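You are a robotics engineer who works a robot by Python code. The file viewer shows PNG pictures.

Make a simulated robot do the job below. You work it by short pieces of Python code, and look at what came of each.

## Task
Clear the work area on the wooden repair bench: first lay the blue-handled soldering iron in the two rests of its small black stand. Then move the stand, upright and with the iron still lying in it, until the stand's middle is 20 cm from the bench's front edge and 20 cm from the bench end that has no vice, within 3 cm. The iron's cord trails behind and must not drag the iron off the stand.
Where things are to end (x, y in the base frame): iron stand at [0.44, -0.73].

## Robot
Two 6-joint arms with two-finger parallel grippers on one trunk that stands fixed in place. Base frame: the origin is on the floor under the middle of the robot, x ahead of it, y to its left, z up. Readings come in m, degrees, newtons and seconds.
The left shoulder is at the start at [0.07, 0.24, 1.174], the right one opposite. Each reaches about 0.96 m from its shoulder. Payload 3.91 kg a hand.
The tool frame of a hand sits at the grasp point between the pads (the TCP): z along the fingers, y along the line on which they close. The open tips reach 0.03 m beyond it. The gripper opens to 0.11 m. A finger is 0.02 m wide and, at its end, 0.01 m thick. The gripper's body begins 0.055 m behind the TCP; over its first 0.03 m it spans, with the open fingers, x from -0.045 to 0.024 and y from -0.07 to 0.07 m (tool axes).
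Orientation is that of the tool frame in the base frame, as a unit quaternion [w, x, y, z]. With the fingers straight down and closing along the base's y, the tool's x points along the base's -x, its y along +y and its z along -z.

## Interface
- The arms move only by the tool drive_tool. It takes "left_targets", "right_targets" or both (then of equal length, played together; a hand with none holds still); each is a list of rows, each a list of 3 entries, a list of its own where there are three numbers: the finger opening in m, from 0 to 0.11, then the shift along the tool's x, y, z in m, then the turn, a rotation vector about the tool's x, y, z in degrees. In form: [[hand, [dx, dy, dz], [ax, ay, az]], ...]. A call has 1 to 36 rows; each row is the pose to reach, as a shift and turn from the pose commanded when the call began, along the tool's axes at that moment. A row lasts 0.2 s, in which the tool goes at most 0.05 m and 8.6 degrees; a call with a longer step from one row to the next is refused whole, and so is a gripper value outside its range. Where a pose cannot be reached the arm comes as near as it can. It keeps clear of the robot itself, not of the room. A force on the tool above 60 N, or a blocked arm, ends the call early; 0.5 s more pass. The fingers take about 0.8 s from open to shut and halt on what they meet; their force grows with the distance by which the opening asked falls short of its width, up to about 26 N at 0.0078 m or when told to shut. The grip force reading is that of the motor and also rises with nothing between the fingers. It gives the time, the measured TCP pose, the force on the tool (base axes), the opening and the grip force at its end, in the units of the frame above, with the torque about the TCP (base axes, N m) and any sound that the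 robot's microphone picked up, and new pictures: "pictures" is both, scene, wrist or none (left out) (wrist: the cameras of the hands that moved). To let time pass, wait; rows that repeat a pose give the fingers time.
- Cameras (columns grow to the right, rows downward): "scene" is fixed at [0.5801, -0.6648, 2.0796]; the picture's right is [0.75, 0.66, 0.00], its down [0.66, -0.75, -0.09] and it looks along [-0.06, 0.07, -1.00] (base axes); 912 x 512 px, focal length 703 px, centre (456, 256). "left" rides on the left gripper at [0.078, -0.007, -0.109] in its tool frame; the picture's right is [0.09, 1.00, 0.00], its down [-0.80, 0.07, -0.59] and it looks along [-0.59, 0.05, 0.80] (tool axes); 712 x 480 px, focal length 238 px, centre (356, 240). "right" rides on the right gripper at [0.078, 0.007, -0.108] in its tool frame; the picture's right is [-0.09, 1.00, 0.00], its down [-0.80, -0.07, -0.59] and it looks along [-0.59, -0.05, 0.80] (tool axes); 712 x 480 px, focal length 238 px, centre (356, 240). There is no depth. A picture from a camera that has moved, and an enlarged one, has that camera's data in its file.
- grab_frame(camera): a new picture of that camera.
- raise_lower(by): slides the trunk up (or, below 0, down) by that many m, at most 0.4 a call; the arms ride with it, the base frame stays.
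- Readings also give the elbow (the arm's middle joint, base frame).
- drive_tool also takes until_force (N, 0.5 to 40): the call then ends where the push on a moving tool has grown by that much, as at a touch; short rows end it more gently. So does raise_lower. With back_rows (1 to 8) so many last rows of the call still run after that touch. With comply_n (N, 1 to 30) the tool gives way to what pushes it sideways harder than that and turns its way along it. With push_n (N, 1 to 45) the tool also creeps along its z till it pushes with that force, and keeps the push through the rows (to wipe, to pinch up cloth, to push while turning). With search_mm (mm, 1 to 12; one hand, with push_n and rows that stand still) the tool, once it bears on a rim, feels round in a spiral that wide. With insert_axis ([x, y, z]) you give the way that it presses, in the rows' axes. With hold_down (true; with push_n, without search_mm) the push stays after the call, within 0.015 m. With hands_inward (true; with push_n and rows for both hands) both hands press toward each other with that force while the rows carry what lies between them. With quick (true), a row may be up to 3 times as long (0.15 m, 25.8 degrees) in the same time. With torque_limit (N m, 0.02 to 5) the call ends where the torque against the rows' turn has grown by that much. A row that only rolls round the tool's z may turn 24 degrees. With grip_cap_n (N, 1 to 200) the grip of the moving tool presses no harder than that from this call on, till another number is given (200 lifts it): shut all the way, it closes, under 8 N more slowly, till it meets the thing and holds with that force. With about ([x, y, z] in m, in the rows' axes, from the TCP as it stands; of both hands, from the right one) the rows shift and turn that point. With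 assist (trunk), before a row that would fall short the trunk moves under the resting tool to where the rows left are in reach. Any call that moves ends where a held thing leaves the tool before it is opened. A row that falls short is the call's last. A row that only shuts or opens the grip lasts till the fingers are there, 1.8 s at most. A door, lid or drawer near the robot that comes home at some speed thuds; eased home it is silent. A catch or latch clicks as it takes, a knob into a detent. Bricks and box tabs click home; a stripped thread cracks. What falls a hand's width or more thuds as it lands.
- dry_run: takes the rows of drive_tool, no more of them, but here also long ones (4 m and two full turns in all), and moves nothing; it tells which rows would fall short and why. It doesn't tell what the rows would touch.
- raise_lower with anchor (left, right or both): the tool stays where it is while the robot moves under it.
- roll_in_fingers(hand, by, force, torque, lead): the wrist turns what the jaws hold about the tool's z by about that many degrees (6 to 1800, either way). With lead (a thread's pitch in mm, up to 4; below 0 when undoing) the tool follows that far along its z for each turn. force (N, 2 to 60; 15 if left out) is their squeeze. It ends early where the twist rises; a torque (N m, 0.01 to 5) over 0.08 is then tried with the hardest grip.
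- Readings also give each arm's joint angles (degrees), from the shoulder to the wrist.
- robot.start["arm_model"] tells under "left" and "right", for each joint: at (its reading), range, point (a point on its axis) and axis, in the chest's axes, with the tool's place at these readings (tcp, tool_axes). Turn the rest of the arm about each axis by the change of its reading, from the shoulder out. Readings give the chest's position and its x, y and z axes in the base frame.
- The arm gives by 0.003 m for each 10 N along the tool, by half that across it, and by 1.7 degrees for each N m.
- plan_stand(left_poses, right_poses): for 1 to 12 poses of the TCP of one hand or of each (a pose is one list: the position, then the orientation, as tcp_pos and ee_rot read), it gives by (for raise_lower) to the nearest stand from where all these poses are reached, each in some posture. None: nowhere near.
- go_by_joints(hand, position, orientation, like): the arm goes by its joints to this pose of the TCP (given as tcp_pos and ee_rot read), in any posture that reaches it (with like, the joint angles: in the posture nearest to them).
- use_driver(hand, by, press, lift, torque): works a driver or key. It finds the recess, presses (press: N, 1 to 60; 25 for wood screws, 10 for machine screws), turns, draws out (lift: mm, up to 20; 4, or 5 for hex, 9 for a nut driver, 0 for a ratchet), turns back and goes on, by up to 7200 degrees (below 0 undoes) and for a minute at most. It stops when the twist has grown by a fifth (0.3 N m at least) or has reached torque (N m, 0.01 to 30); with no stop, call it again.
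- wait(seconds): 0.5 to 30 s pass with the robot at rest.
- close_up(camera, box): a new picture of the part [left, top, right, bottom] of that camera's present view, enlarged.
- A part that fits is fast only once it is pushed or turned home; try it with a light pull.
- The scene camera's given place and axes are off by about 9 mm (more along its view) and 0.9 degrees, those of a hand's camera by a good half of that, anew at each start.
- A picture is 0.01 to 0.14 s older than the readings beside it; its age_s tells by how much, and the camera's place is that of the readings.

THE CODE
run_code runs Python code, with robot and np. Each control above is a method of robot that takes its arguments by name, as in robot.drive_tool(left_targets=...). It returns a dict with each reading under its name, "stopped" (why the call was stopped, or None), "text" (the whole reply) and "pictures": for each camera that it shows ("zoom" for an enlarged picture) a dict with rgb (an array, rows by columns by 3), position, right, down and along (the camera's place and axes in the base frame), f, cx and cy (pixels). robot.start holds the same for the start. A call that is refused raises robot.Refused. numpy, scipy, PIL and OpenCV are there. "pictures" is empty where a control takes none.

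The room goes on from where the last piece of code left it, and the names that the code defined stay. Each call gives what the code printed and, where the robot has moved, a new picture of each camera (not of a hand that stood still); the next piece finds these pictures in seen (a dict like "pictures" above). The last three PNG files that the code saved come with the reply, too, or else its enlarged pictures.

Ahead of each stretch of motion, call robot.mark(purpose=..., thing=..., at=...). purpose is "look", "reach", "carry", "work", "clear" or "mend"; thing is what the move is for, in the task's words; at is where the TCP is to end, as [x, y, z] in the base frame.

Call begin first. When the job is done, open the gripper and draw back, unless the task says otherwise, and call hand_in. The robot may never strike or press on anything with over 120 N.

Request:
begin()

```text
The code runs in /workdir/runs/start0.
time_s: 0.0
left_tcp_pos: [0.4502, 0.3777, 1.0771]
left_ee_rot: [0.0, -0.001, 1.0, 0.001]
left_ft_force: [0.2, -0.3, -0.4]
left_moment: [0.01, 0.02, 0.03]
left_opening: 0.1101
left_gripper_force: 0.0
left_joint angles: [-16.0, 144.6, 0.0, 121.5, 133.2, -49.8, 23.4]
left_elbow: [0.1827, 0.4783, 1.4883]
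right_tcp_pos: [0.2931, -0.4063, 1.174]
right_ee_rot: [0.002, -0.001, 1.0, 0.0]
right_ft_force: [-0.1, 0.1, -0.7]
right_moment: [0.01, -0.02, -0.04]
right_opening: 0.1096
right_gripper_force: 0.2
right_joint angles: [33.0, 103.7, 0.0, 134.9, -57.3, 104.1, -135.1]
right_elbow: [0.0317, -0.6388, 1.2635]
trunk travel left (down, up): [-0.669, 0.271]
chest position: [0.002, -0.0009, 1.1723]
chest axes: [[1.0, 0.0004, -0.0017], [-0.0004, 1.0, 0.0005], [0.0017, -0.0005, 1.0]]
at 0 s; pictures: scene, right, left
```

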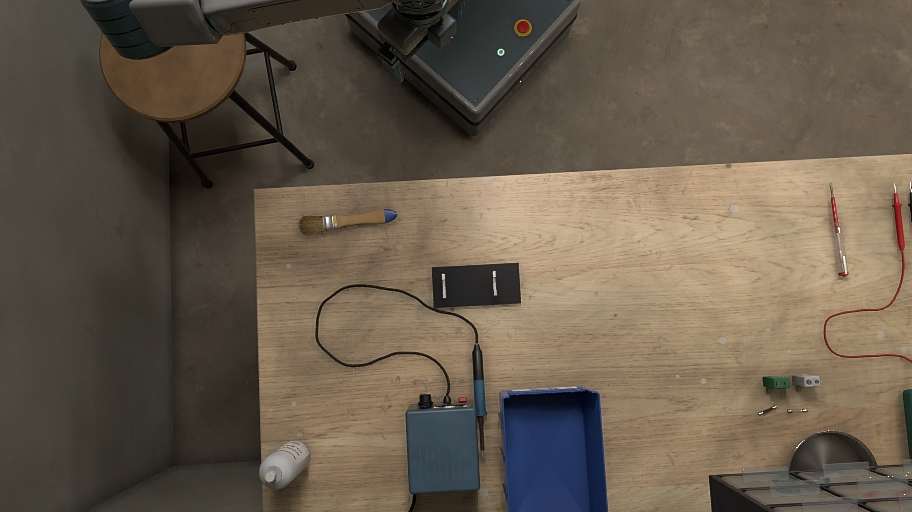

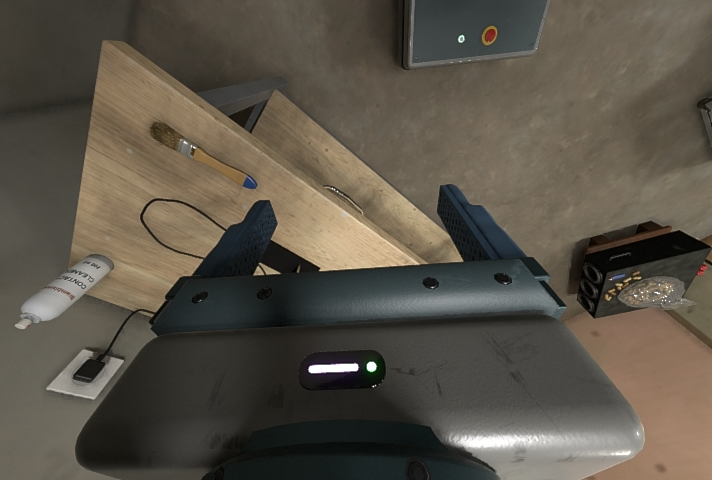

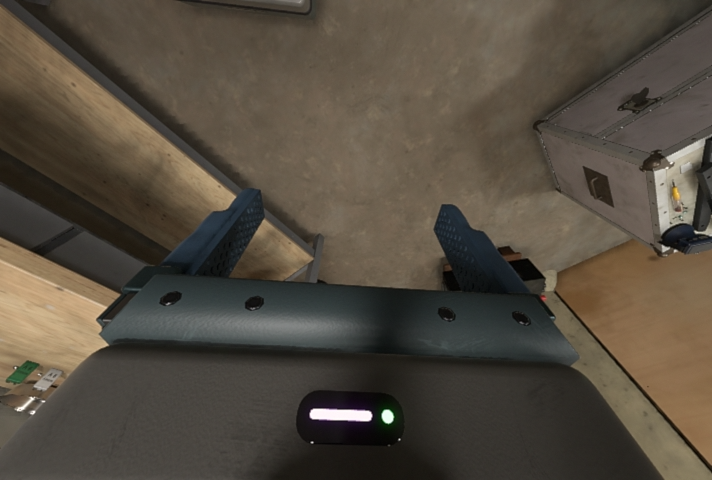

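```python
from PIL import Image
print(robot.start.keys())
for k,v in robot.start['pictures'].items():
    print(k,{a:b for a,b in v.items() if a!='rgb'})
print(robot.start['arm_model'])
z1=robot.close_up(camera='scene',box=[410,245,550,325])
z2=robot.close_up(camera='scene',box=[390,320,560,470])
z3=robot.close_up(camera='scene',box=[240,170,560,400])
for i,z in enumerate([z1,z2,z3]):
    p=z['pictures']['zoom'];print({a:b for a,b in p.items() if a!='rgb'},p['rgb'].shape)
    Image.fromarray(p['rgb']).save(f'z{i}.png')
```

```text
dict_keys(['stopped', 'text', 'time_s', 'left_tcp_pos', 'left_ee_rot', 'left_ft_force', 'left_moment', 'left_opening', 'left_gripper_force', 'left_joint angles', 'left_elbow', 'right_tcp_pos', 'right_ee_rot', 'right_ft_force', 'right_moment', 'right_opening', 'right_gripper_force', 'right_joint angles', 'right_elbow', 'trunk travel left (down, up)', 'chest position', 'chest axes', 'pictures', 'arm_model'])
scene {'position': array([ 0.5801, -0.6648,  2.0796]), 'right': array([0.7521, 0.6591, 0.    ]), 'down': array([ 0.6565, -0.7491, -0.0886]), 'along': array([-0.0584,  0.0666, -0.9961]), 'f': 703.4, 'cx': 456.0, 'cy': 256.0, 'age_s': 0.135}
right {'position': array([ 0.2141, -0.4003,  1.2827]), 'right': array([0.087 , 0.9962, 0.0012]), 'down': array([ 0.8003, -0.0706,  0.5954]), 'along': array([ 0.5932, -0.0509, -0.8034]), 'f': 238.1, 'cx': 356.0, 'cy': 240.0, 'age_s': 0.117}
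left {'position': array([0.373 , 0.3721, 1.1832]), 'right': array([-0.0886,  0.996 ,  0.0029]), 'down': array([0.8012, 0.0695, 0.5944]), 'along': array([ 0.5918,  0.0551, -0.8042]), 'f': 238.1, 'cx': 356.0, 'cy': 240.0, 'age_s': 0.118}
{'left': {'at': [-16.0, 144.61, 0.0, 121.52, 133.16, -49.82, 23.43], 'range': [[-66.0, 170.0], [-23.0, 147.0], [0.0, 0.0], [2.0, 144.0], [-164.0, 164.0], [-115.0, 115.0], [-172.0, 172.0]], 'point': [[0.068, 0.1663, 0.0007], [0.068, 0.2405, 0.0007], [0.0955, 0.3118, 0.0971], [0.1788, 0.4781, 0.3166], [0.2737, 0.4531, 0.2529], [0.4458, 0.3789, 0.0955], [0.446, 0.3789, 0.0405]], 'axis': [[0.0, -1.0, 0.0005], [0.9617, -0.0001, -0.274], [0.0, 0.0, 0.0], [-0.1587, 0.815, -0.5573], [-0.7031, 0.303, 0.6433], [-0.3971, -0.9178, -0.0017], [-0.0029, -0.0006, 1.0]], 'slides': [False, False, False, False, False, False, False], 'tcp': [0.4464, 0.379, -0.0945], 'tool_axes': [[-1.0, -0.0006, -0.0029], [-0.0006, 1.0, 0.0006], [0.0029, 0.0006, -1.0]]}, 'right': {'at': [32.99, 103.7, 0.0, 134.87, -57.34, 104.08, -135.05], 'range': [[-66.0, 170.0], [-23.0, 147.0], [0.0, 0.0], [2.0, 144.0], [-164.0, 164.0], [-115.0, 115.0], [-172.0, 172.0]], 'point': [[0.068, -0.1653, 0.0009], [0.068, -0.2395, 0.0009], [0.0521, -0.3589, 0.0254], [0.0317, -0.6377, 0.0934], [0.1206, -0.5725, 0.1323], [0.2883, -0.4047, 0.1927], [0.2886, -0.4047, 0.1377]], 'axis': [[0.0, -1.0, 0.0005], [-0.8378, -0.0003, -0.546], [0.0, 0.0, 0.0], [-0.5304, 0.2373, 0.8139], [0.685, 0.6855, 0.2466], [-0.7066, 0.7076, -0.0038], [0.0052, -0.0002, -1.0]], 'slides': [False, False, False, False, False, False, False], 'tcp': [0.2893, -0.4048, 0.0027], 'tool_axes': [[-1.0, -0.0003, -0.0052], [-0.0003, 1.0, -0.0002], [0.0052, -0.0002, -1.0]]}}
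{'position': array([ 0.5801, -0.6648,  2.0796]), 'right': array([0.7521, 0.6591, 0.    ]), 'down': array([ 0.6565, -0.7491, -0.0886]), 'along': array([-0.0584,  0.0666, -0.9961]), 'f': 4501.5, 'cx': 302.4, 'cy': 70.4, 'age_s': 0.135} (512, 912, 3)
{'position': array([ 0.5801, -0.6648,  2.0796]), 'right': array([0.7521, 0.6591, 0.    ]), 'down': array([ 0.6565, -0.7491, -0.0886]), 'along': array([-0.0584,  0.0666, -0.9961]), 'f': 2400.8, 'cx': 391.1, 'cy': -218.5, 'age_s': 0.135} (512, 912, 3)
{'position': array([ 0.5801, -0.6648,  2.0796]), 'right': array([0.7521, 0.6591, 0.    ]), 'down': array([ 0.6565, -0.7491, -0.0886]), 'along': array([-0.0584,  0.0666, -0.9961]), 'f': 1565.7, 'cx': 580.7, 'cy': 191.4, 'age_s': 0.135} (512, 912, 3)
at 0 s; pictures: z0.png, z1.png, z2.png
```

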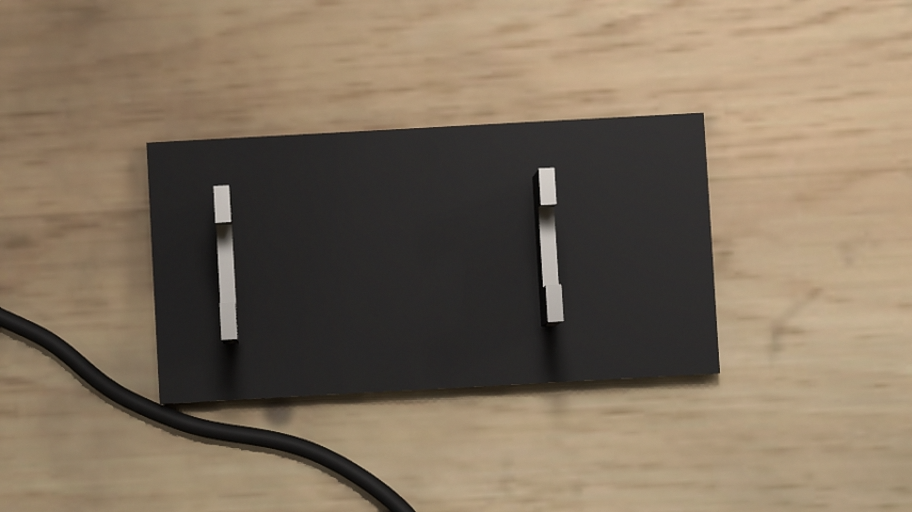

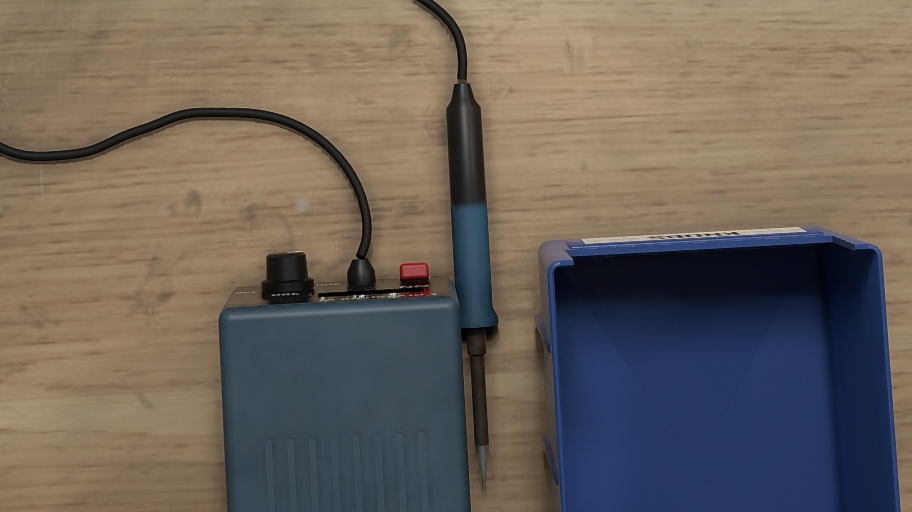

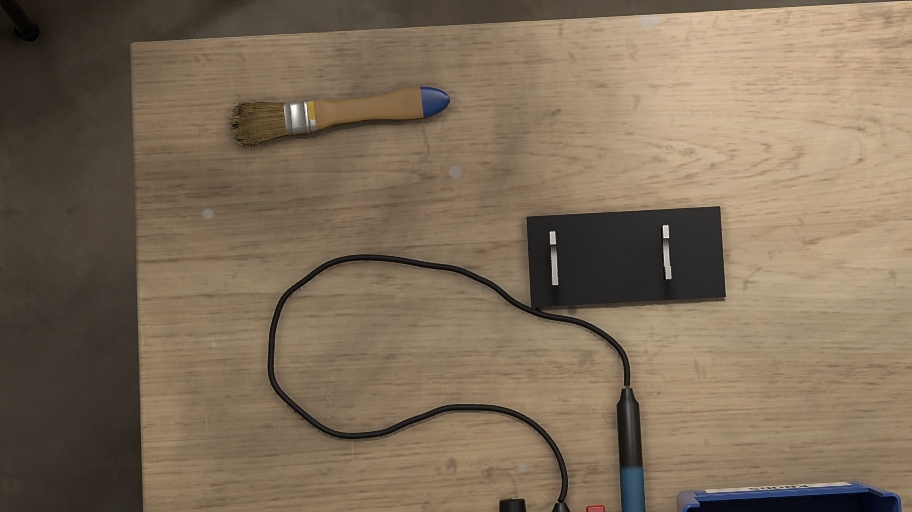

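```python
from scipy.spatial.transform import Rotation as Rot
def ray(p,u,v):
    d=p['along']+p['right']*(u-p['cx'])/p['f']+p['down']*(v-p['cy'])/p['f']
    return np.array(p['position']),d/np.linalg.norm(d)
def onz(p,u,v,z):
    o,d=ray(p,u,v);return o+d*(z-o[2])/d[2]
def tri(*obs):
    A=np.zeros((3,3));b=np.zeros(3);rs=[ray(*o) for o in obs]
    for o,d in rs:
        M=np.eye(3)-np.outer(d,d);A+=M;b+=M@o
    x=np.linalg.solve(A,b)
    return x,[float(np.linalg.norm(np.cross(x-o,d))) for o,d in rs]
def proj(p,X):
    d=np.array(X)-p['position'];return np.array([p['cx']+p['f']*(d@p['right'])/(d@p['along']),p['cy']+p['f']*(d@p['down'])/(d@p['along'])])
def zoom(cam,box,name):
    p=robot.close_up(camera=cam,box=box)['pictures']['zoom'];Image.fromarray(p['rgb']).save(name);return p
np.set_printoptions(precision=4,suppress=True)
S0=robot.start['pictures']['scene'];R0=robot.start['pictures']['right']
Z1,Z2,Z3=[z['pictures']['zoom'] for z in (z1,z2,z3)]
print(tri((S0,255,189),(R0,103,41)))
print(tri((S0,397,215),(R0,257,186)))
ra=zoom('right',[80,20,290,200],'ra.png')
rb=zoom('right',[220,200,340,290],'rb.png')
sa=zoom('scene',[240,170,440,280],'sa.png')
```

```text
(array([ 0.1656, -0.7275,  0.8742]), [0.004476895838744778, 0.0044768958387448226])
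(array([ 0.3828, -0.5988,  0.8644]), [0.0020453704561391654, 0.0020453704561392786])
at 0 s; pictures: ra.png, rb.png, sa.png
```

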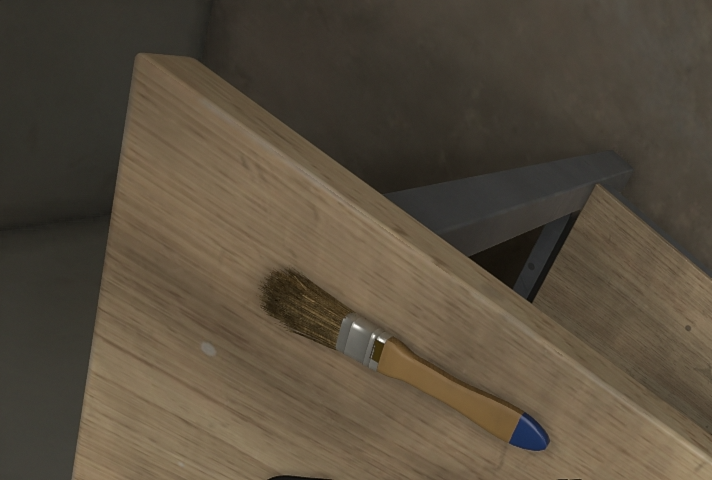

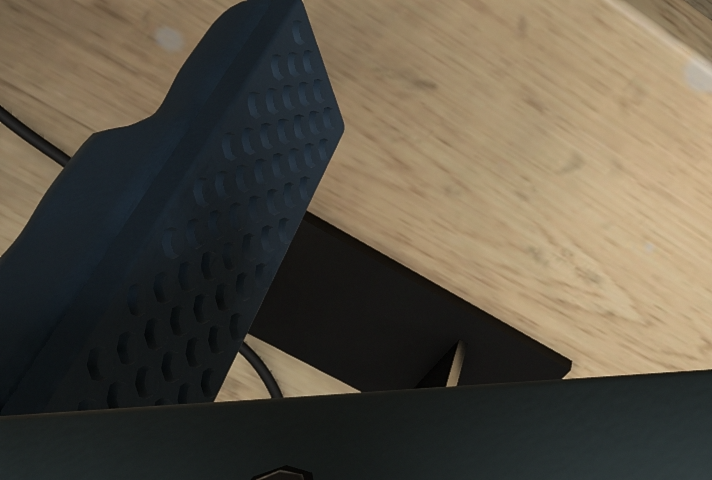

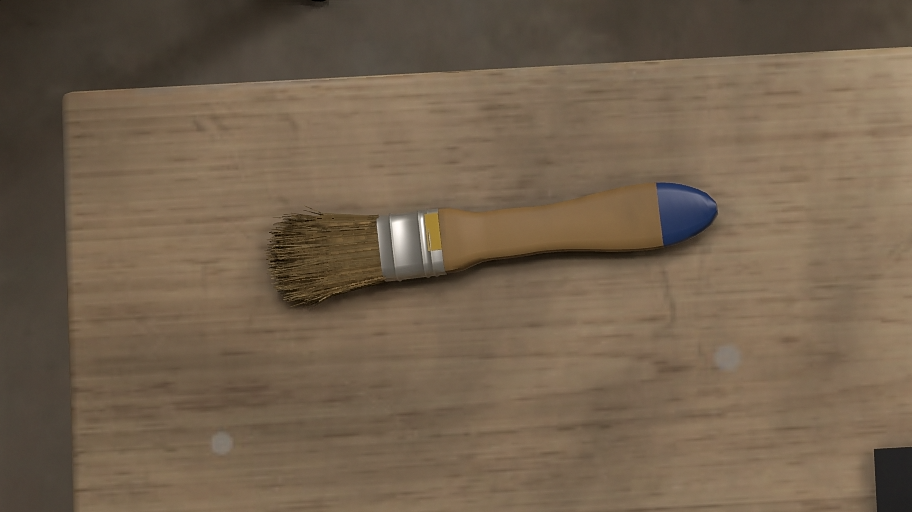

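```python
print('corner',tri((sa,65,94),(ra,137,55)))
print('spot1',tri((sa,222,443),(ra,208,349)))
print('spot2',tri((sa,727,358),(rb,169,39)))
print('spot3',tri((Z3,650,21),(rb,700,75)))
print('stand corner',tri((Z1,703,113),(rb,570,367)))
for zt in (0.85,0.86,0.87):
    print(zt)
    c=onz(sa,63,93,zt); e=onz(S0,911,154,zt); f=onz(S0,261,505,zt)
    u=(e-c)/np.linalg.norm(e-c); v=(f-c)/np.linalg.norm(f-c)
    print(c,u,v,np.degrees(np.arctan2(u[1],u[0])),c+0.2*u+0.2*v)
zt=0.86
for n,(a,b) in dict(c1=(147,143),c2=(703,113),c3=(720,373),c4=(160,404)).items(): print(n,onz(Z1,a,b,zt+0.005))
for n,(a,b) in dict(r1a=(221,185),r1b=(229,339),r2a=(546,168),r2b=(555,322)).items(): print(n,onz(Z1,a,b,zt+0.04))
for n,(a,b) in dict(rear=(462,83),sh=(464,108),mid=(468,205),midl=(451,205),midr=(486,205),collar=(477,328),tip=(484,491)).items(): print(n,onz(Z2,a,b,zt+0.01))
for n,(a,b) in dict(stR=(458,303),stL=(220,312)).items(): print(n,onz(Z2,a,b,zt+0.08))
print(proj(S0,[0.44,-0.73,zt]))
sb=zoom('scene',[445,335,525,425],'sb.png')
sc=zoom('scene',[445,385,525,465],'sc.png')
```

```text
corner (array([ 0.1648, -0.729 ,  0.8723]), [0.0042487914738222835, 0.004248791473822154])
spot1 (array([ 0.301 , -0.7884,  0.8705]), [0.002898421981943733, 0.0028984219819434944])
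spot2 (array([ 0.4241, -0.638 ,  0.8646]), [0.0014410716946890033, 0.0014410716946890454])
spot3 (array([ 0.4604, -0.445 ,  0.8566]), [5.853490152290832e-05, 5.85349015229058e-05])
stand corner (array([ 0.5984, -0.5202,  0.8669]), [0.0009280949982037813, 0.0009280949982037133])
0.85
[ 0.1607 -0.7293  0.85  ] [0.7152 0.6989 0.    ] [ 0.6944 -0.7196  0.    ] 44.34147209566177 [ 0.4426 -0.7334  0.85  ]
0.86
[ 0.1641 -0.7287  0.86  ] [0.7152 0.6989 0.    ] [ 0.6944 -0.7196  0.    ] 44.34147209566177 [ 0.446  -0.7329  0.86  ]
0.87
[ 0.1675 -0.7282  0.87  ] [0.7152 0.6989 0.    ] [ 0.6944 -0.7196  0.    ] 44.34147209566177 [ 0.4494 -0.7323  0.87  ]
c1 [ 0.4903 -0.6261  0.865 ]
c2 [ 0.5981 -0.5208  0.865 ]
c3 [ 0.6474 -0.571   0.865 ]
c4 [ 0.5395 -0.6766  0.865 ]
r1a [ 0.5148 -0.6227  0.9   ]
r1b [ 0.543  -0.6517  0.9   ]
r2a [ 0.576  -0.5631  0.9   ]
r2b [ 0.6043 -0.5921  0.9   ]
rear [ 0.6357 -0.6744  0.87  ]
sh [ 0.6446 -0.6831  0.87  ]
mid [ 0.6775 -0.7179  0.87  ]
midl [ 0.6712 -0.7235  0.87  ]
midr [ 0.6843 -0.712   0.87  ]
collar [ 0.7205 -0.7604  0.87  ]
tip [ 0.775  -0.8178  0.87  ]
stR [ 0.6981 -0.7521  0.94  ]
stL [ 0.6172 -0.8285  0.94  ]
[370.3796 293.4718]
at 0 s; pictures: sb.png, sc.png
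```

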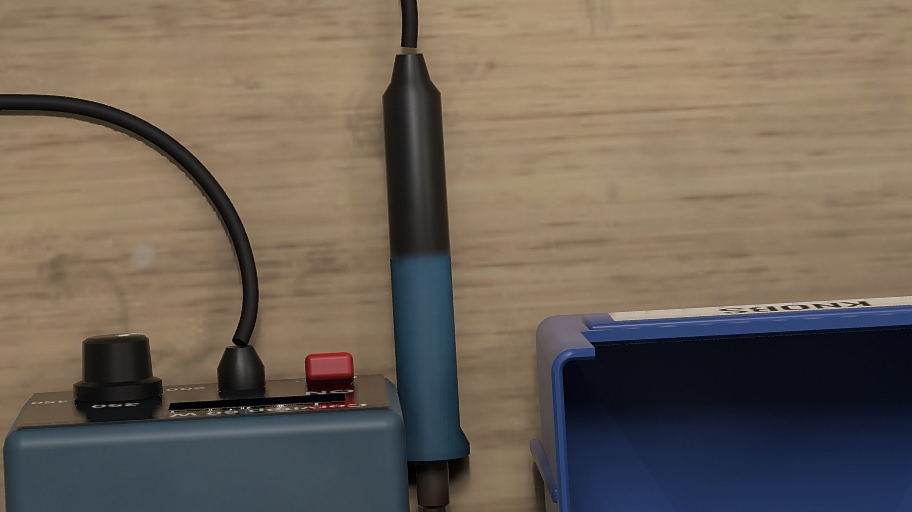

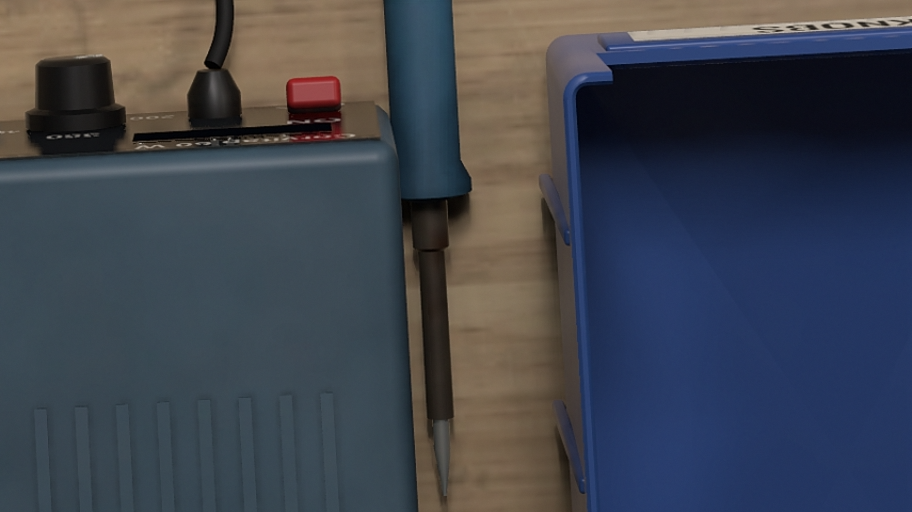

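```python
from scipy.spatial.transform import Slerp
from scipy.interpolate import CubicSpline
ang=np.radians(44.3); U=np.array([np.cos(ang),np.sin(ang),0]); V=np.array([np.sin(ang),-np.cos(ang),0]); ZZ=np.array([0,0,1.])
C0=np.array([0.162,-0.729,0]); zt=0.858
def B(u,v,h): return C0+u*U+v*V+(zt+h)*ZZ
def toB(p): d=np.array(p)-C0; return np.array([d@U,d@V,p[2]-zt])
def q2R(q): return Rot.from_quat([q[1],q[2],q[3],q[0]])
def R2q(R): q=R.as_quat(); return [float(q[3]),float(q[0]),float(q[1]),float(q[2])]
def ori(head,tilt=0):
    # head: heading (deg) of the tool's -x ; tilt: fingers lean toward that heading
    R0_=Rot.from_matrix(np.array([[-1,0,0],[0,1,0],[0,0,-1.]]))
    return Rot.from_euler('z',head,degrees=True)*Rot.from_euler('y',-tilt,degrees=True)*R0_
last=robot.start
def pose(): return np.array(last['right_tcp_pos']),q2R(last['right_ee_rot'])
def rows_from(ps,Rs,gs,base=None):
    p0,Rr=base if base else pose()
    return [[float(g),[float(a) for a in Rr.inv().apply(p-p0)],[float(a) for a in (Rr.inv()*R).as_rotvec(degrees=True)]] for p,R,g in zip(ps,Rs,gs)]
for n,(a,b) in dict(rear=(409,54),sh=(412,95),mid=(420,256),collar=(430,461)).items(): print(n,toB(onz(sb,a,b,zt+0.01)))
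print('tip',toB(onz(sc,445,497,zt+0.01)))
print('station foot',toB(onz(sb,385,376,zt+0.005)))
for h in (0.06,0.07,0.08,0.09,0.1): print(h,'station top',toB(onz(sb,398,410,zt+h)))
print('switch',toB(onz(sb,352,352,zt+0.025)))
print('stand',[toB(onz(Z1,a,b,zt+0.006)) for a,b in [(147,143),(703,113),(720,373),(160,404)]])
print(ori(-45.7,15).as_matrix())
for tilt in (0,12,18):
    ps=[B(0.378,0.30,0.13),B(0.378,0.335,0.032),B(0.378,0.30,0.13),B(0.36,0.19,0.13),B(0.36,0.19,0.07),B(0.38,0.19,0.032),B(0.2,0.2,0.032)]
    Rs=[ori(-45.7,tilt)]*3+[ori(44.3,tilt)]*2+[ori(44.3,0)]*2
    r=robot.dry_run(right_targets=rows_from(ps,Rs,[0.05]*7));print(tilt,r['text'])
```

```text
rear [0.3771 0.2921 0.01  ]
sh [0.3773 0.3043 0.01  ]
mid [0.377  0.3522 0.01  ]
collar [0.3766 0.4126 0.01  ]
tip [0.377  0.4901 0.01  ]
station foot [0.3647 0.3876 0.005 ]
0.06 station top [0.3669 0.3909 0.06  ]
0.07 station top [0.3667 0.3897 0.07  ]
0.08 station top [0.3665 0.3884 0.08  ]
0.09 station top [0.3663 0.3872 0.09  ]
0.1 station top [0.3661 0.3859 0.1   ]
switch [0.355  0.3777 0.025 ]
stand [array([0.3068, 0.1556, 0.006 ]), array([0.4576, 0.1555, 0.006 ]), array([0.4578, 0.2259, 0.006 ]), array([0.3067, 0.2261, 0.006 ])]
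[[-0.6746  0.7157  0.1808]
 [ 0.6913  0.6984 -0.1852]
 [-0.2588  0.     -0.9659]]
0 right hand would fall short: row 2, 3, 4, 5, 6, 7 (row 2: joint 1 at its end (1 is at the shoulder); short by 0.071 m and 0.0 degrees; another posture of the arm reaches the last pose; with assist the robot looks for a place from which the rows are in reach)
12 right hand would fall short: row 2, 4, 5, 6, 7 (row 2: joint 1 at its end (1 is at the shoulder); short by 0.024 m and 0.0 degrees; another posture of the arm reaches the last pose; with assist the robot looks for a place from which the rows are in reach)
18 right hand would fall short: row 1, 2, 4, 5, 6, 7 (row 1: joint 5 at its end (1 is at the shoulder); short by 0.409 m and 42.0 degrees; another posture of the arm reaches the last pose; with assist the robot looks for a place from which the rows are in reach)
at 0 s; pictures: scene
```

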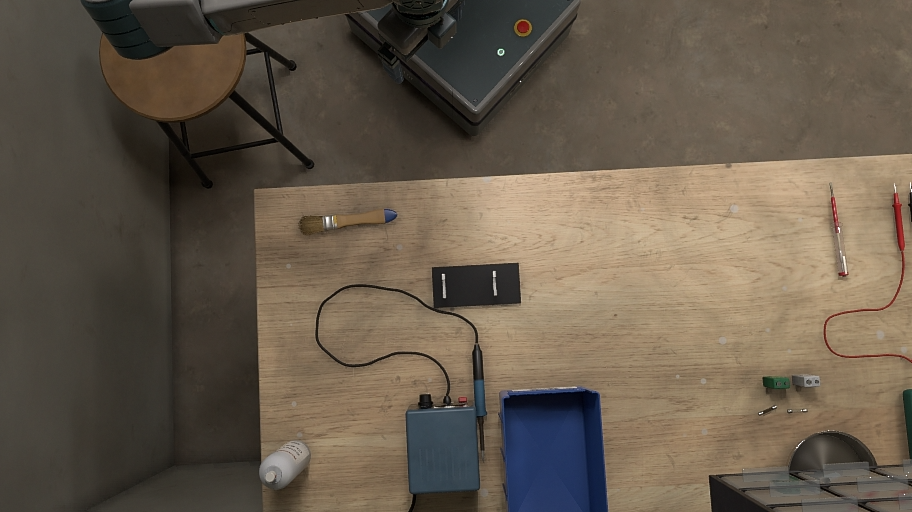

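```python
from scipy.optimize import least_squares
AM=robot.start['arm_model']['right']
q0=np.array(AM['at']);PT=np.array(AM['point']);AX=np.array(AM['axis']);RG=np.array(AM['range'])
CH=np.array(robot.start['chest position']);CA=np.array(robot.start['chest axes']).T
act=[0,1,3,4,5,6]
def fk(q,dz=0,pts=False):
    R=np.eye(3);t=np.zeros(3);P=[]
    for i in range(7):
        P.append(CH+[0,0,dz]+CA@(R@PT[i]+t))
        if i==2: continue
        Ri=Rot.from_rotvec(AX[i]/np.linalg.norm(AX[i])*np.radians(q[i]-q0[i])).as_matrix()
        ti=PT[i]-Ri@PT[i]
        t=R@ti+t;R=R@Ri
    p=CH+[0,0,dz]+CA@(R@np.array(AM['tcp'])+t);Rt=CA@R@np.array(AM['tool_axes']).T
    return (p,Rot.from_matrix(Rt),np.array(P)) if pts else (p,Rot.from_matrix(Rt))
def ik(p,R,qi,dz=0,lim=True):
    def full(x): q=np.zeros(7);q[act]=x;return q
    def f(x):
        pp,RR=fk(full(x),dz);return np.r_[pp-p,0.2*(RR*R.inv()).as_rotvec()]
    x0=np.clip(np.array(qi)[act],RG[act,0]+1e-3,RG[act,1]-1e-3) if lim else np.array(qi)[act]
    s=least_squares(f,x0,bounds=(RG[act,0],RG[act,1]) if lim else (-np.inf,np.inf),max_nfev=60)
    return full(s.x),np.linalg.norm(s.fun)
def allik(p,R,dz=0,n=25):
    rng=np.random.default_rng(0);out=[]
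    for k in range(n):
        q,e=ik(p,R,rng.uniform(RG[:,0],RG[:,1]),dz)
        if e<1e-3 and not any(np.abs(q-o).max()<3 for o in out): out.append(q)
    return out
def track(ps,Rs,qi,dz=0,n=6,start=None,verbose=True):
    p,R=start if start else fk(qi,dz);q=np.array(qi)
    for k,(pp,RR) in enumerate(zip(ps,Rs)):
        sl=Slerp([0,1],Rot.concatenate([R,RR]));em=0
        for s in np.linspace(0,1,n+1)[1:]:
            q,e=ik(p+(pp-p)*s,sl(s),q,dz,lim=False);em=max(em,e)
        p,R=pp,RR
        if verbose: print(k,q.round(0),round(em,4),'elbow',fk(q,dz,True)[2][3].round(2))
    return q
for tilt in (0,15):
  for dz in (0,-0.1,-0.2):
    print('tilt',tilt,'dz',dz)
    Rs=[ori(-45.7,tilt)]*3+[ori(44.3,tilt)]*2+[ori(44.3,0)]*2
    track(ps,Rs,q0,dz)
```

```text
tilt 0 dz 0
0 [  62.   41.    0.   47. -160.  114. -164.] 0.0 elbow [ 0.35 -0.51  1.05]
1 [  67.   38.    0.   24. -166.   95. -169.] 0.0 elbow [ 0.37 -0.5   1.07]
2 [  62.   41.    0.   47. -160.  114. -164.] 0.0 elbow [ 0.35 -0.51  1.05]
3 [  40.   51.    0.   82. -134.  124. -232.] 0.0 elbow [ 0.25 -0.56  0.99]
4 [  33.   50.    0.   81. -134.  117. -232.] 0.0 elbow [ 0.23 -0.56  0.96]
5 [  32.   46.    0.   79. -138.  115. -233.] 0.0 elbow [ 0.24 -0.54  0.94]
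6 [   4.   77.    0.   78. -104.   91. -236.] 0.0 elbow [ 0.1  -0.64  1.08]
tilt 0 dz -0.1
0 [ -53.  140.    0.   44.  -23.   77. -163.] 0.0 elbow [ 0.33 -0.5   1.24]
1 [ -72.  141.    0.   29.  -11.   76. -169.] 0.0 elbow [ 0.38 -0.5   1.15]
2 [ -53.  140.    0.   44.  -23.   77. -163.] 0.0 elbow [ 0.33 -0.5   1.24]
3 [ -29.  131.    0.   79.  -45.   68. -233.] 0.0 elbow [ 0.22 -0.55  1.3 ]
4 [ -34.  130.    0.   81.  -46.   62. -232.] 0.0 elbow [ 0.23 -0.56  1.28]
5 [ -41.  132.    0.   81.  -43.   56. -232.] 0.0 elbow [ 0.27 -0.54  1.27]
6 [  -8.   97.    0.   79.  -82.   84. -235.] 0.0 elbow [ 0.1  -0.65  1.12]
tilt 0 dz -0.2
0 [ -51.  143.    0.   33.  -22.   90. -165.] 0.0 elbow [ 0.34 -0.49  1.16]
1 [ -67.  142.    0.   22.  -14.   87. -169.] 0.0 elbow [ 0.37 -0.49  1.08]
2 [ -51.  143.    0.   33.  -22.   90. -165.] 0.0 elbow [ 0.34 -0.49  1.16]
3 [ -24.  136.    0.   73.  -41.   79. -236.] 0.0 elbow [ 0.21 -0.53  1.23]
4 [ -26.  133.    0.   77.  -44.   72. -234.] 0.0 elbow [ 0.21 -0.54  1.21]
5 [ -31.  134.    0.   79.  -42.   67. -233.] 0.0 elbow [ 0.24 -0.53  1.21]
6 [  -4.  105.    0.   77.  -75.   90. -237.] 0.0 elbow [ 0.1  -0.64  1.08]
tilt 15 dz 0
0 [ -51.  136.    0.   65.  -39.   46. -149.] 0.0018 elbow [ 0.31 -0.52  1.34]
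1 [ -70.  139.    0.   50.  -21.   42. -161.] 0.0 elbow [ 0.37 -0.51  1.26]
2 [ -51.  136.    0.   65.  -39.   46. -149.] 0.0 elbow [ 0.31 -0.52  1.34]
3 [ -33.  121.    0.   83.  -41.   52. -240.] 0.0 elbow [ 0.2  -0.59  1.34]
4 [ -42.  122.    0.   82.  -36.   45. -244.] 0.0 elbow [ 0.23 -0.59  1.32]
5 [ -54.  134.    0.   79.  -38.   45. -235.] 0.0 elbow [ 0.31 -0.54  1.33]
6 [ -32.  103.    0.   78.  -70.   62. -238.] 0.0 elbow [ 0.14 -0.64  1.24]
tilt 15 dz -0.1
0 [ -43.  137.    0.   62.  -40.   56. -150.] 0.0 elbow [ 0.29 -0.52  1.28]
1 [ -58.  138.    0.   53.  -29.   50. -157.] 0.0 elbow [ 0.34 -0.51  1.22]
2 [ -43.  137.    0.   62.  -40.   56. -150.] 0.0 elbow [ 0.29 -0.52  1.28]
3 [ -23.  123.    0.   81.  -41.   63. -237.] 0.0 elbow [ 0.18 -0.58  1.27]
4 [ -29.  121.    0.   83.  -42.   57. -238.] 0.0 elbow [ 0.19 -0.59  1.25]
5 [ -41.  132.    0.   81.  -43.   56. -232.] 0.0 elbow [ 0.27 -0.54  1.27]
6 [  -8.   97.    0.   79.  -82.   84. -235.] 0.0 elbow [ 0.1  -0.65  1.12]
tilt 15 dz -0.2
0 [ -38.  140.    0.   55.  -37.   68. -154.] 0.0 elbow [ 0.28 -0.5   1.21]
1 [ -50.  139.    0.   50.  -32.   60. -158.] 0.0 elbow [ 0.32 -0.51  1.16]
2 [ -38.  140.    0.   55.  -37.   68. -154.] 0.0 elbow [ 0.28 -0.5   1.21]
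3 [ -18.  129.    0.   75.  -35.   74. -239.] 0.0 elbow [ 0.17 -0.56  1.21]
4 [ -21.  125.    0.   79.  -39.   67. -238.] 0.0 elbow [ 0.17 -0.58  1.19]
5 [ -31.  134.    0.   79.  -42.   67. -233.] 0.0 elbow [ 0.24 -0.53  1.21]
6 [  -4.  105.    0.   77.  -75.   90. -237.] 0.0 elbow [ 0.1  -0.64  1.08]
at 0 s; pictures: none, as the robot has not moved
```

```python
def prof(n,a=0.25):
    t=np.linspace(0,1,n+1);tt=np.linspace(0,1,2001)
    v=np.minimum(1,np.minimum(tt,1-tt)/a);v=0.5-0.5*np.cos(np.pi*v)+0.02
    s=np.r_[0,np.cumsum((v[1:]+v[:-1])/2)];s/=s[-1]
    return np.interp(t,tt,s)[1:]
for tilt,dz in ((-10,-0.14),(-12,-0.13)):
    print(tilt,dz)
    pS=np.array(robot.start['right_tcp_pos'])+[0,0,dz];pE=B(0.377,0.327,0.125)
    ss=[.25,.5,.75,1]
    ps=[pS+(pE-pS)*s for s in ss]+[B(0.377,0.345,0.032),B(0.38,0.30,0.15),B(0.37,0.25,0.15),B(0.36,0.19,0.13),B(0.36,0.19,0.07),B(0.37,0.19,0.032),B(0.19,0.2,0.032),B(0.19,0.2,0.2)]
    Rs=[ori(-225.7*s,tilt*s) for s in ss]+[ori(134.3,tilt)]*2+[ori(179.3,tilt)]+[ori(224.3,tilt)]*2+[ori(224.3,0)]*3
    track(ps,Rs,q0,dz)
```

```text
-10 -0.14
0 [ 13. 113.   0. 117. -62.  92. -99.] 0.0 elbow [ 0.05 -0.62  1.19]
1 [ -6. 122.   0.  97. -54.  78. -62.] 0.0 elbow [ 0.11 -0.59  1.25]
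2 [-25. 131.   0.  76. -42.  67. -23.] 0.0 elbow [ 0.2  -0.55  1.27]
3 [-50. 140.   0.  44. -28.  70.  19.] 0.0 elbow [ 0.32 -0.5   1.22]
4 [-61. 140.   0.  42. -22.  63.  16.] 0.0 elbow [ 0.35 -0.51  1.17]
5 [-43. 140.   0.  53. -33.  69.  23.] 0.0 elbow [ 0.3  -0.5   1.25]
6 [-31. 134.   0.  67. -36.  66. -17.] 0.0 elbow [ 0.23 -0.53  1.27]
7 [-23. 128.   0.  78. -40.  69. -56.] 0.0 elbow [ 0.19 -0.56  1.26]
8 [-27. 125.   0.  81. -43.  63. -56.] 0.0 elbow [ 0.19 -0.58  1.24]
9 [-35. 131.   0.  81. -45.  61. -52.] 0.0 elbow [ 0.24 -0.55  1.24]
10 [  2.  94.   0.  79. -87.  93. -56.] 0.0 elbow [ 0.09 -0.65  1.06]
11 [ -4. 116.   0.  69. -64.  95. -63.] 0.0 elbow [ 0.1  -0.61  1.21]
-12 -0.13
0 [ 13. 112.   0. 116. -62.  92. -99.] 0.0 elbow [ 0.06 -0.62  1.2 ]
1 [ -6. 121.   0.  97. -54.  78. -62.] 0.0 elbow [ 0.11 -0.59  1.25]
2 [-25. 130.   0.  77. -43.  65. -22.] 0.0 elbow [ 0.2  -0.56  1.27]
3 [-49. 140.   0.  48. -30.  66.  21.] 0.0 elbow [ 0.32 -0.51  1.23]
4 [-60. 139.   0.  45. -24.  59.  18.] 0.0 elbow [ 0.35 -0.51  1.18]
5 [-42. 139.   0.  56. -35.  65.  25.] 0.0 elbow [ 0.29 -0.51  1.26]
6 [-30. 133.   0.  69. -38.  63. -16.] 0.0 elbow [ 0.23 -0.54  1.27]
7 [-22. 126.   0.  79. -40.  67. -57.] 0.0 elbow [ 0.18 -0.57  1.26]
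8 [-27. 124.   0.  82. -42.  61. -56.] 0.0 elbow [ 0.19 -0.58  1.24]
9 [-36. 131.   0.  81. -45.  60. -52.] 0.0 elbow [ 0.25 -0.55  1.25]
10 [  6.  90.   0.  79. -91.  96. -55.] 0.0 elbow [ 0.09 -0.65  1.04]
11 [  62.   65.    0.   70. -139.  140.  -73.] 0.0 elbow [ 0.23 -0.61  0.98]
at 0 s; pictures: none, as the robot has not moved
```

```python
for tilt,dz in ((-12,-0.21),(-12,-0.24)):
    print(tilt,dz)
    pS=np.array(robot.start['right_tcp_pos'])+[0,0,dz];pE=B(0.377,0.327,0.125)
    ss=[.25,.5,.75,1]
    ps=[pS+(pE-pS)*s for s in ss]+[B(0.377,0.345,0.032),B(0.38,0.30,0.15),B(0.37,0.25,0.15),B(0.36,0.19,0.13),B(0.36,0.19,0.07),B(0.37,0.19,0.032),B(0.18,0.2,0.032),B(0.18,0.2,0.2)]
    Rs=[ori(-225.7*s,tilt*s) for s in ss]+[ori(134.3,tilt)]*2+[ori(179.3,tilt)]+[ori(224.3,tilt)]*2+[ori(224.3,0)]*3
    track(ps,Rs,q0,dz)
```

```text
-12 -0.21
0 [  12.  116.    0.  115.  -58.   91. -101.] 0.0 elbow [ 0.05 -0.61  1.14]
1 [ -5. 125.   0.  94. -50.  80. -65.] 0.0 elbow [ 0.11 -0.58  1.2 ]
2 [-22. 133.   0.  73. -40.  72. -24.] 0.0 elbow [ 0.19 -0.54  1.21]
3 [-47. 142.   0.  40. -29.  76.  18.] 0.0 elbow [ 0.32 -0.49  1.17]
4 [-55. 140.   0.  41. -26.  67.  17.] 0.0 elbow [ 0.34 -0.5   1.13]
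5 [-40. 142.   0.  48. -33.  75.  22.] 0.0 elbow [ 0.29 -0.49  1.2 ]
6 [-27. 137.   0.  62. -34.  72. -19.] 0.0 elbow [ 0.23 -0.52  1.22]
7 [-19. 131.   0.  74. -36.  76. -59.] 0.0 elbow [ 0.18 -0.55  1.21]
8 [-21. 127.   0.  78. -39.  69. -57.] 0.0 elbow [ 0.18 -0.57  1.19]
9 [-29. 133.   0.  78. -43.  69. -53.] 0.0 elbow [ 0.23 -0.54  1.2 ]
10 [  2. 102.   0.  76. -79.  95. -58.] 0.0 elbow [ 0.09 -0.64  1.05]
11 [ -6. 123.   0.  61. -58.  99. -69.] 0.0 elbow [ 0.12 -0.59  1.18]
-12 -0.24
0 [  12.  118.    0.  114.  -57.   91. -102.] 0.0 elbow [ 0.05 -0.6   1.12]
1 [ -5. 127.   0.  93. -48.  81. -66.] 0.0 elbow [ 0.11 -0.57  1.17]
2 [-22. 134.   0.  71. -38.  74. -25.] 0.0 elbow [ 0.19 -0.53  1.19]
3 [-47. 143.   0.  35. -27.  80.  16.] 0.0 elbow [ 0.32 -0.49  1.14]
4 [-53. 141.   0.  38. -26.  71.  17.] 0.0 elbow [ 0.34 -0.5   1.11]
5 [-40. 143.   0.  43. -31.  79.  20.] 0.0 elbow [ 0.3  -0.49  1.17]
6 [-27. 138.   0.  59. -32.  76. -20.] 0.0 elbow [ 0.23 -0.51  1.2 ]
7 [-19. 133.   0.  71. -34.  79. -60.] 0.0 elbow [ 0.18 -0.54  1.19]
8 [-20. 129.   0.  76. -38.  72. -58.] 0.0 elbow [ 0.18 -0.56  1.17]
9 [-28. 134.   0.  77. -42.  72. -54.] 0.0 elbow [ 0.22 -0.53  1.18]
10 [  0. 106.   0.  74. -75.  95. -59.] 0.0 elbow [ 0.09 -0.63  1.05]
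11 [ -8. 126.   0.  57. -55. 101. -71.] 0.0 elbow [ 0.13 -0.57  1.17]
at 0 s; pictures: none, as the robot has not moved
```

```python
TILT=-12
pE=B(0.377,0.325,0.125)
robot.mark(purpose='reach',thing='blue-handled soldering iron',at=[float(a) for a in B(0.377,0.345,0.032)])
last=robot.raise_lower(by=-0.2);print(last['text'])
pS,RS=pose()
ss=prof(32,0.14)
ps=[pS+(pE-pS)*s+ZZ*0.03*np.sin(np.pi*s) for s in ss];Rs=[ori(-225.7*s,TILT*s) for s in ss];gs=[0.11+(0.046-0.11)*s for s in ss]
rows=rows_from(ps,Rs,gs)
d=robot.dry_run(right_targets=rows);print(d['text'])
if 'short' not in d['text'] or 'no row' in d['text']:
    last=robot.drive_tool(right_targets=rows);print(last['text'])
```

```text
time_s: 2.9
left_tcp_pos: [0.4485, 0.3795, 0.8772]
left_ee_rot: [0.0, 0.0, 1.0, 0.001]
left_ft_force: [-0.2, 0.7, -0.1]
left_moment: [0.01, -0.03, 0.02]
left_opening: 0.1101
left_gripper_force: 0.2
left_joint angles: [-15.9, 144.7, 0.0, 121.4, 133.3, -49.9, 23.3]
left_elbow: [0.1791, 0.4776, 1.288]
right_tcp_pos: [0.2924, -0.4068, 0.975]
right_ee_rot: [0.001, -0.002, 1.0, 0.0]
right_ft_force: [-0.2, 0.2, 0.7]
right_moment: [0.01, -0.02, 0.01]
right_opening: 0.1096
right_gripper_force: 0.1
right_joint angles: [33.0, 104.0, 0.0, 134.7, -57.1, 104.1, -135.3]
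right_elbow: [0.0346, -0.6385, 1.0665]
trunk travel left (down, up): [-0.469, 0.471]
chest position: [0.0011, -0.0001, 0.973]
chest axes: [[1.0, 0.0001, -0.0014], [-0.0001, 1.0, 0.0002], [0.0014, -0.0002, 1.0]]
right hand would fall short: row 25 (row 25: joint 6 at its end (1 is at the shoulder); short by 0.011 m and 201.0 degrees; another posture of the arm reaches the last pose; with assist the robot looks for a place from which the rows are in reach)
at 3 s; pictures: scene, right, left
```

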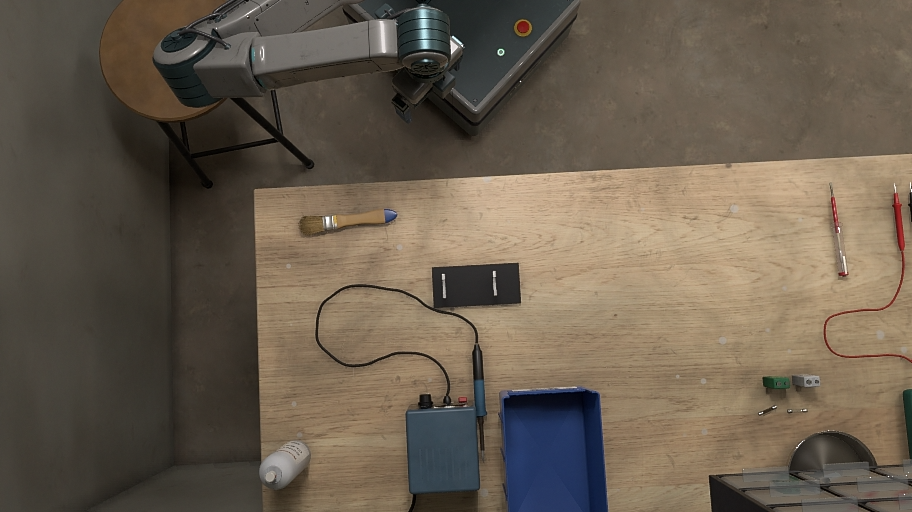

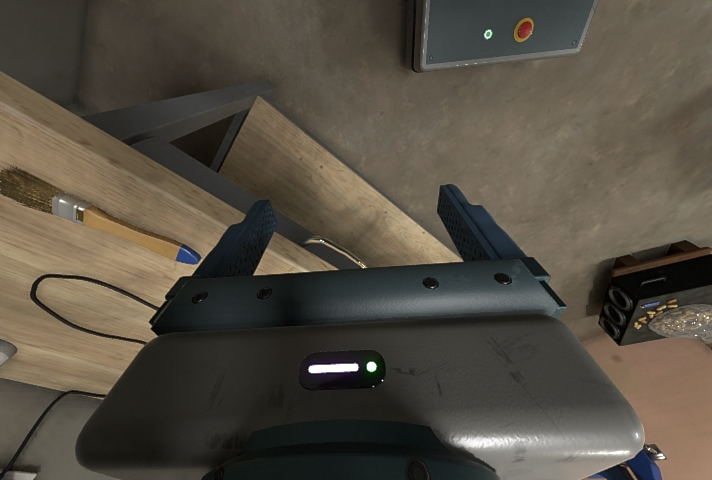

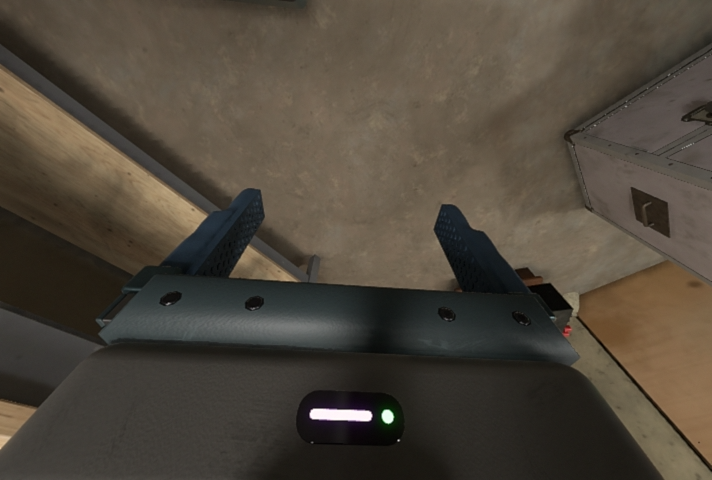

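```python
R1=seen['right']
def seg(s0,s1,n,a=0.2):
    ss=s0+(s1-s0)*prof(n,a)
    return rows_from([pS+(pE-pS)*s+ZZ*0.02*np.sin(np.pi*s) for s in ss],[ori(-225.7*s,TILT*s) for s in ss],[0.11+(0.046-0.11)*max(0,(s-0.55)/0.45) for s in ss])
rows=seg(0,0.58,20,0.18)
d=robot.dry_run(right_targets=rows);print(d['text'])
if 'fall short' not in d['text']:
    last=robot.drive_tool(right_targets=rows);print(last['text'])
    R2=robot.grab_frame(camera='right')['pictures']['right']
    c=proj(R2,B(0.38,0.19,0.02));print(c)
    r2z=zoom('right',[int(c[0]-135),int(c[1]-95),int(c[0]+135),int(c[1]+105)],'r2z.png')
```

```text
every row is in reach
time_s: 8.3
left_tcp_pos: [0.4506, 0.3778, 0.8771]
left_ee_rot: [-0.001, -0.001, 1.0, 0.001]
left_ft_force: [-0.1, 0.1, -0.3]
left_moment: [-0.01, 0.03, 0.02]
left_opening: 0.1101
left_gripper_force: 0.2
left_joint angles: [-16.0, 144.6, 0.0, 121.5, 133.1, -49.8, 23.5]
left_elbow: [0.1791, 0.4776, 1.288]
right_tcp_pos: [0.504, -0.5743, 0.9996]
right_ee_rot: [-0.025, 0.909, 0.413, 0.056]
right_ft_force: [0.5, -0.1, 0.5]
right_moment: [-0.03, 0.03, 0.01]
right_opening: 0.1059
right_gripper_force: 0.1
right_joint angles: [-8.7, 128.2, 0.0, 87.2, -46.0, 78.6, -52.0]
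right_elbow: [0.1273, -0.5608, 1.2193]
right joints allow a turn about the tool's z of: [220.0, -120.0]
trunk travel left (down, up): [-0.469, 0.471]
chest position: [0.0022, -0.0012, 0.973]
chest axes: [[1.0, 0.0, -0.0021], [0.0, 1.0, 0.0005], [0.0021, -0.0005, 1.0]]
[421.815  149.1339]
at 8 s; pictures: scene, right, r2z.png
```

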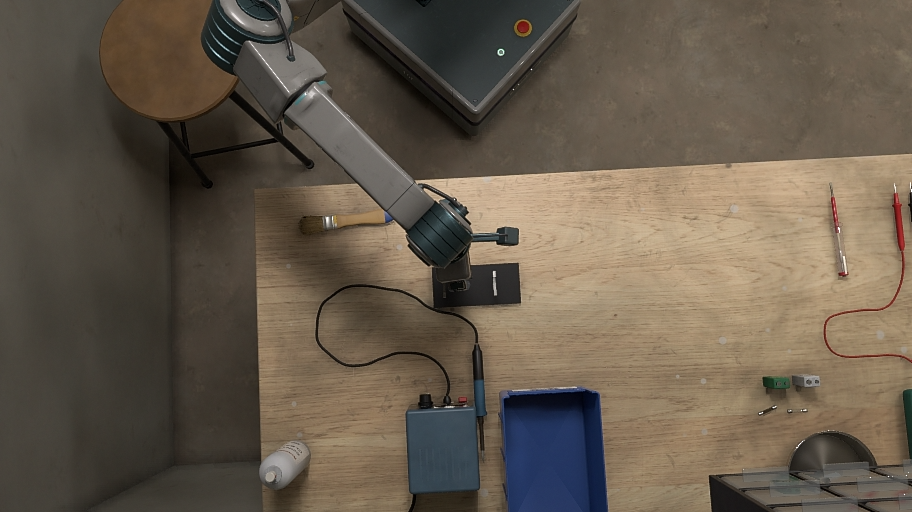

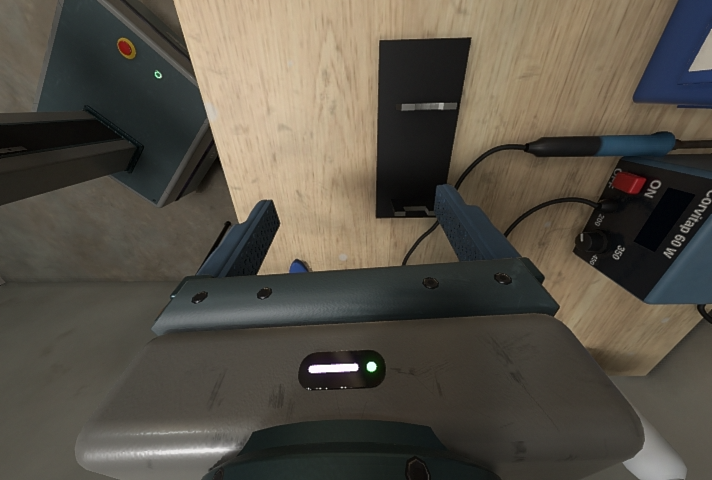

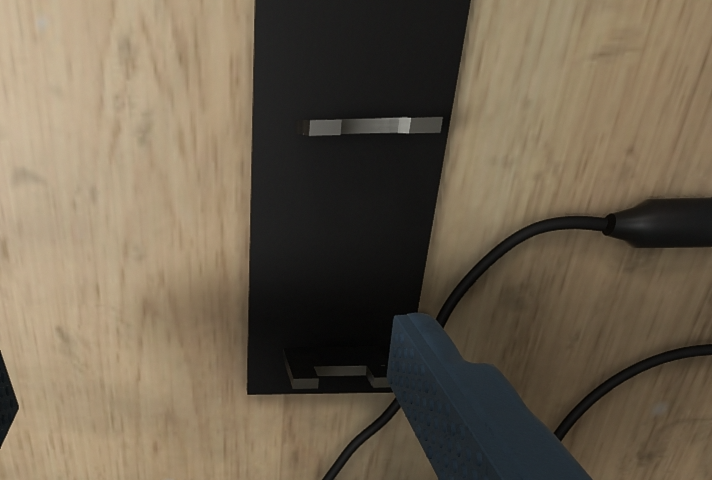

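```python
def gam(p,name,g=0.55): Image.fromarray((255*(p['rgb']/255.)**g).astype(np.uint8)).save(name)
r2a=zoom('right',[365,170,470,240],'r2a.png');gam(r2a,'r2a.png')
r2b=zoom('right',[360,28,495,122],'r2b.png');gam(r2b,'r2b.png')
r2c=zoom('right',[505,90,712,230],'r2c.png')
```

```text
at 8 s; pictures: r2a.png, r2b.png, r2c.png
```

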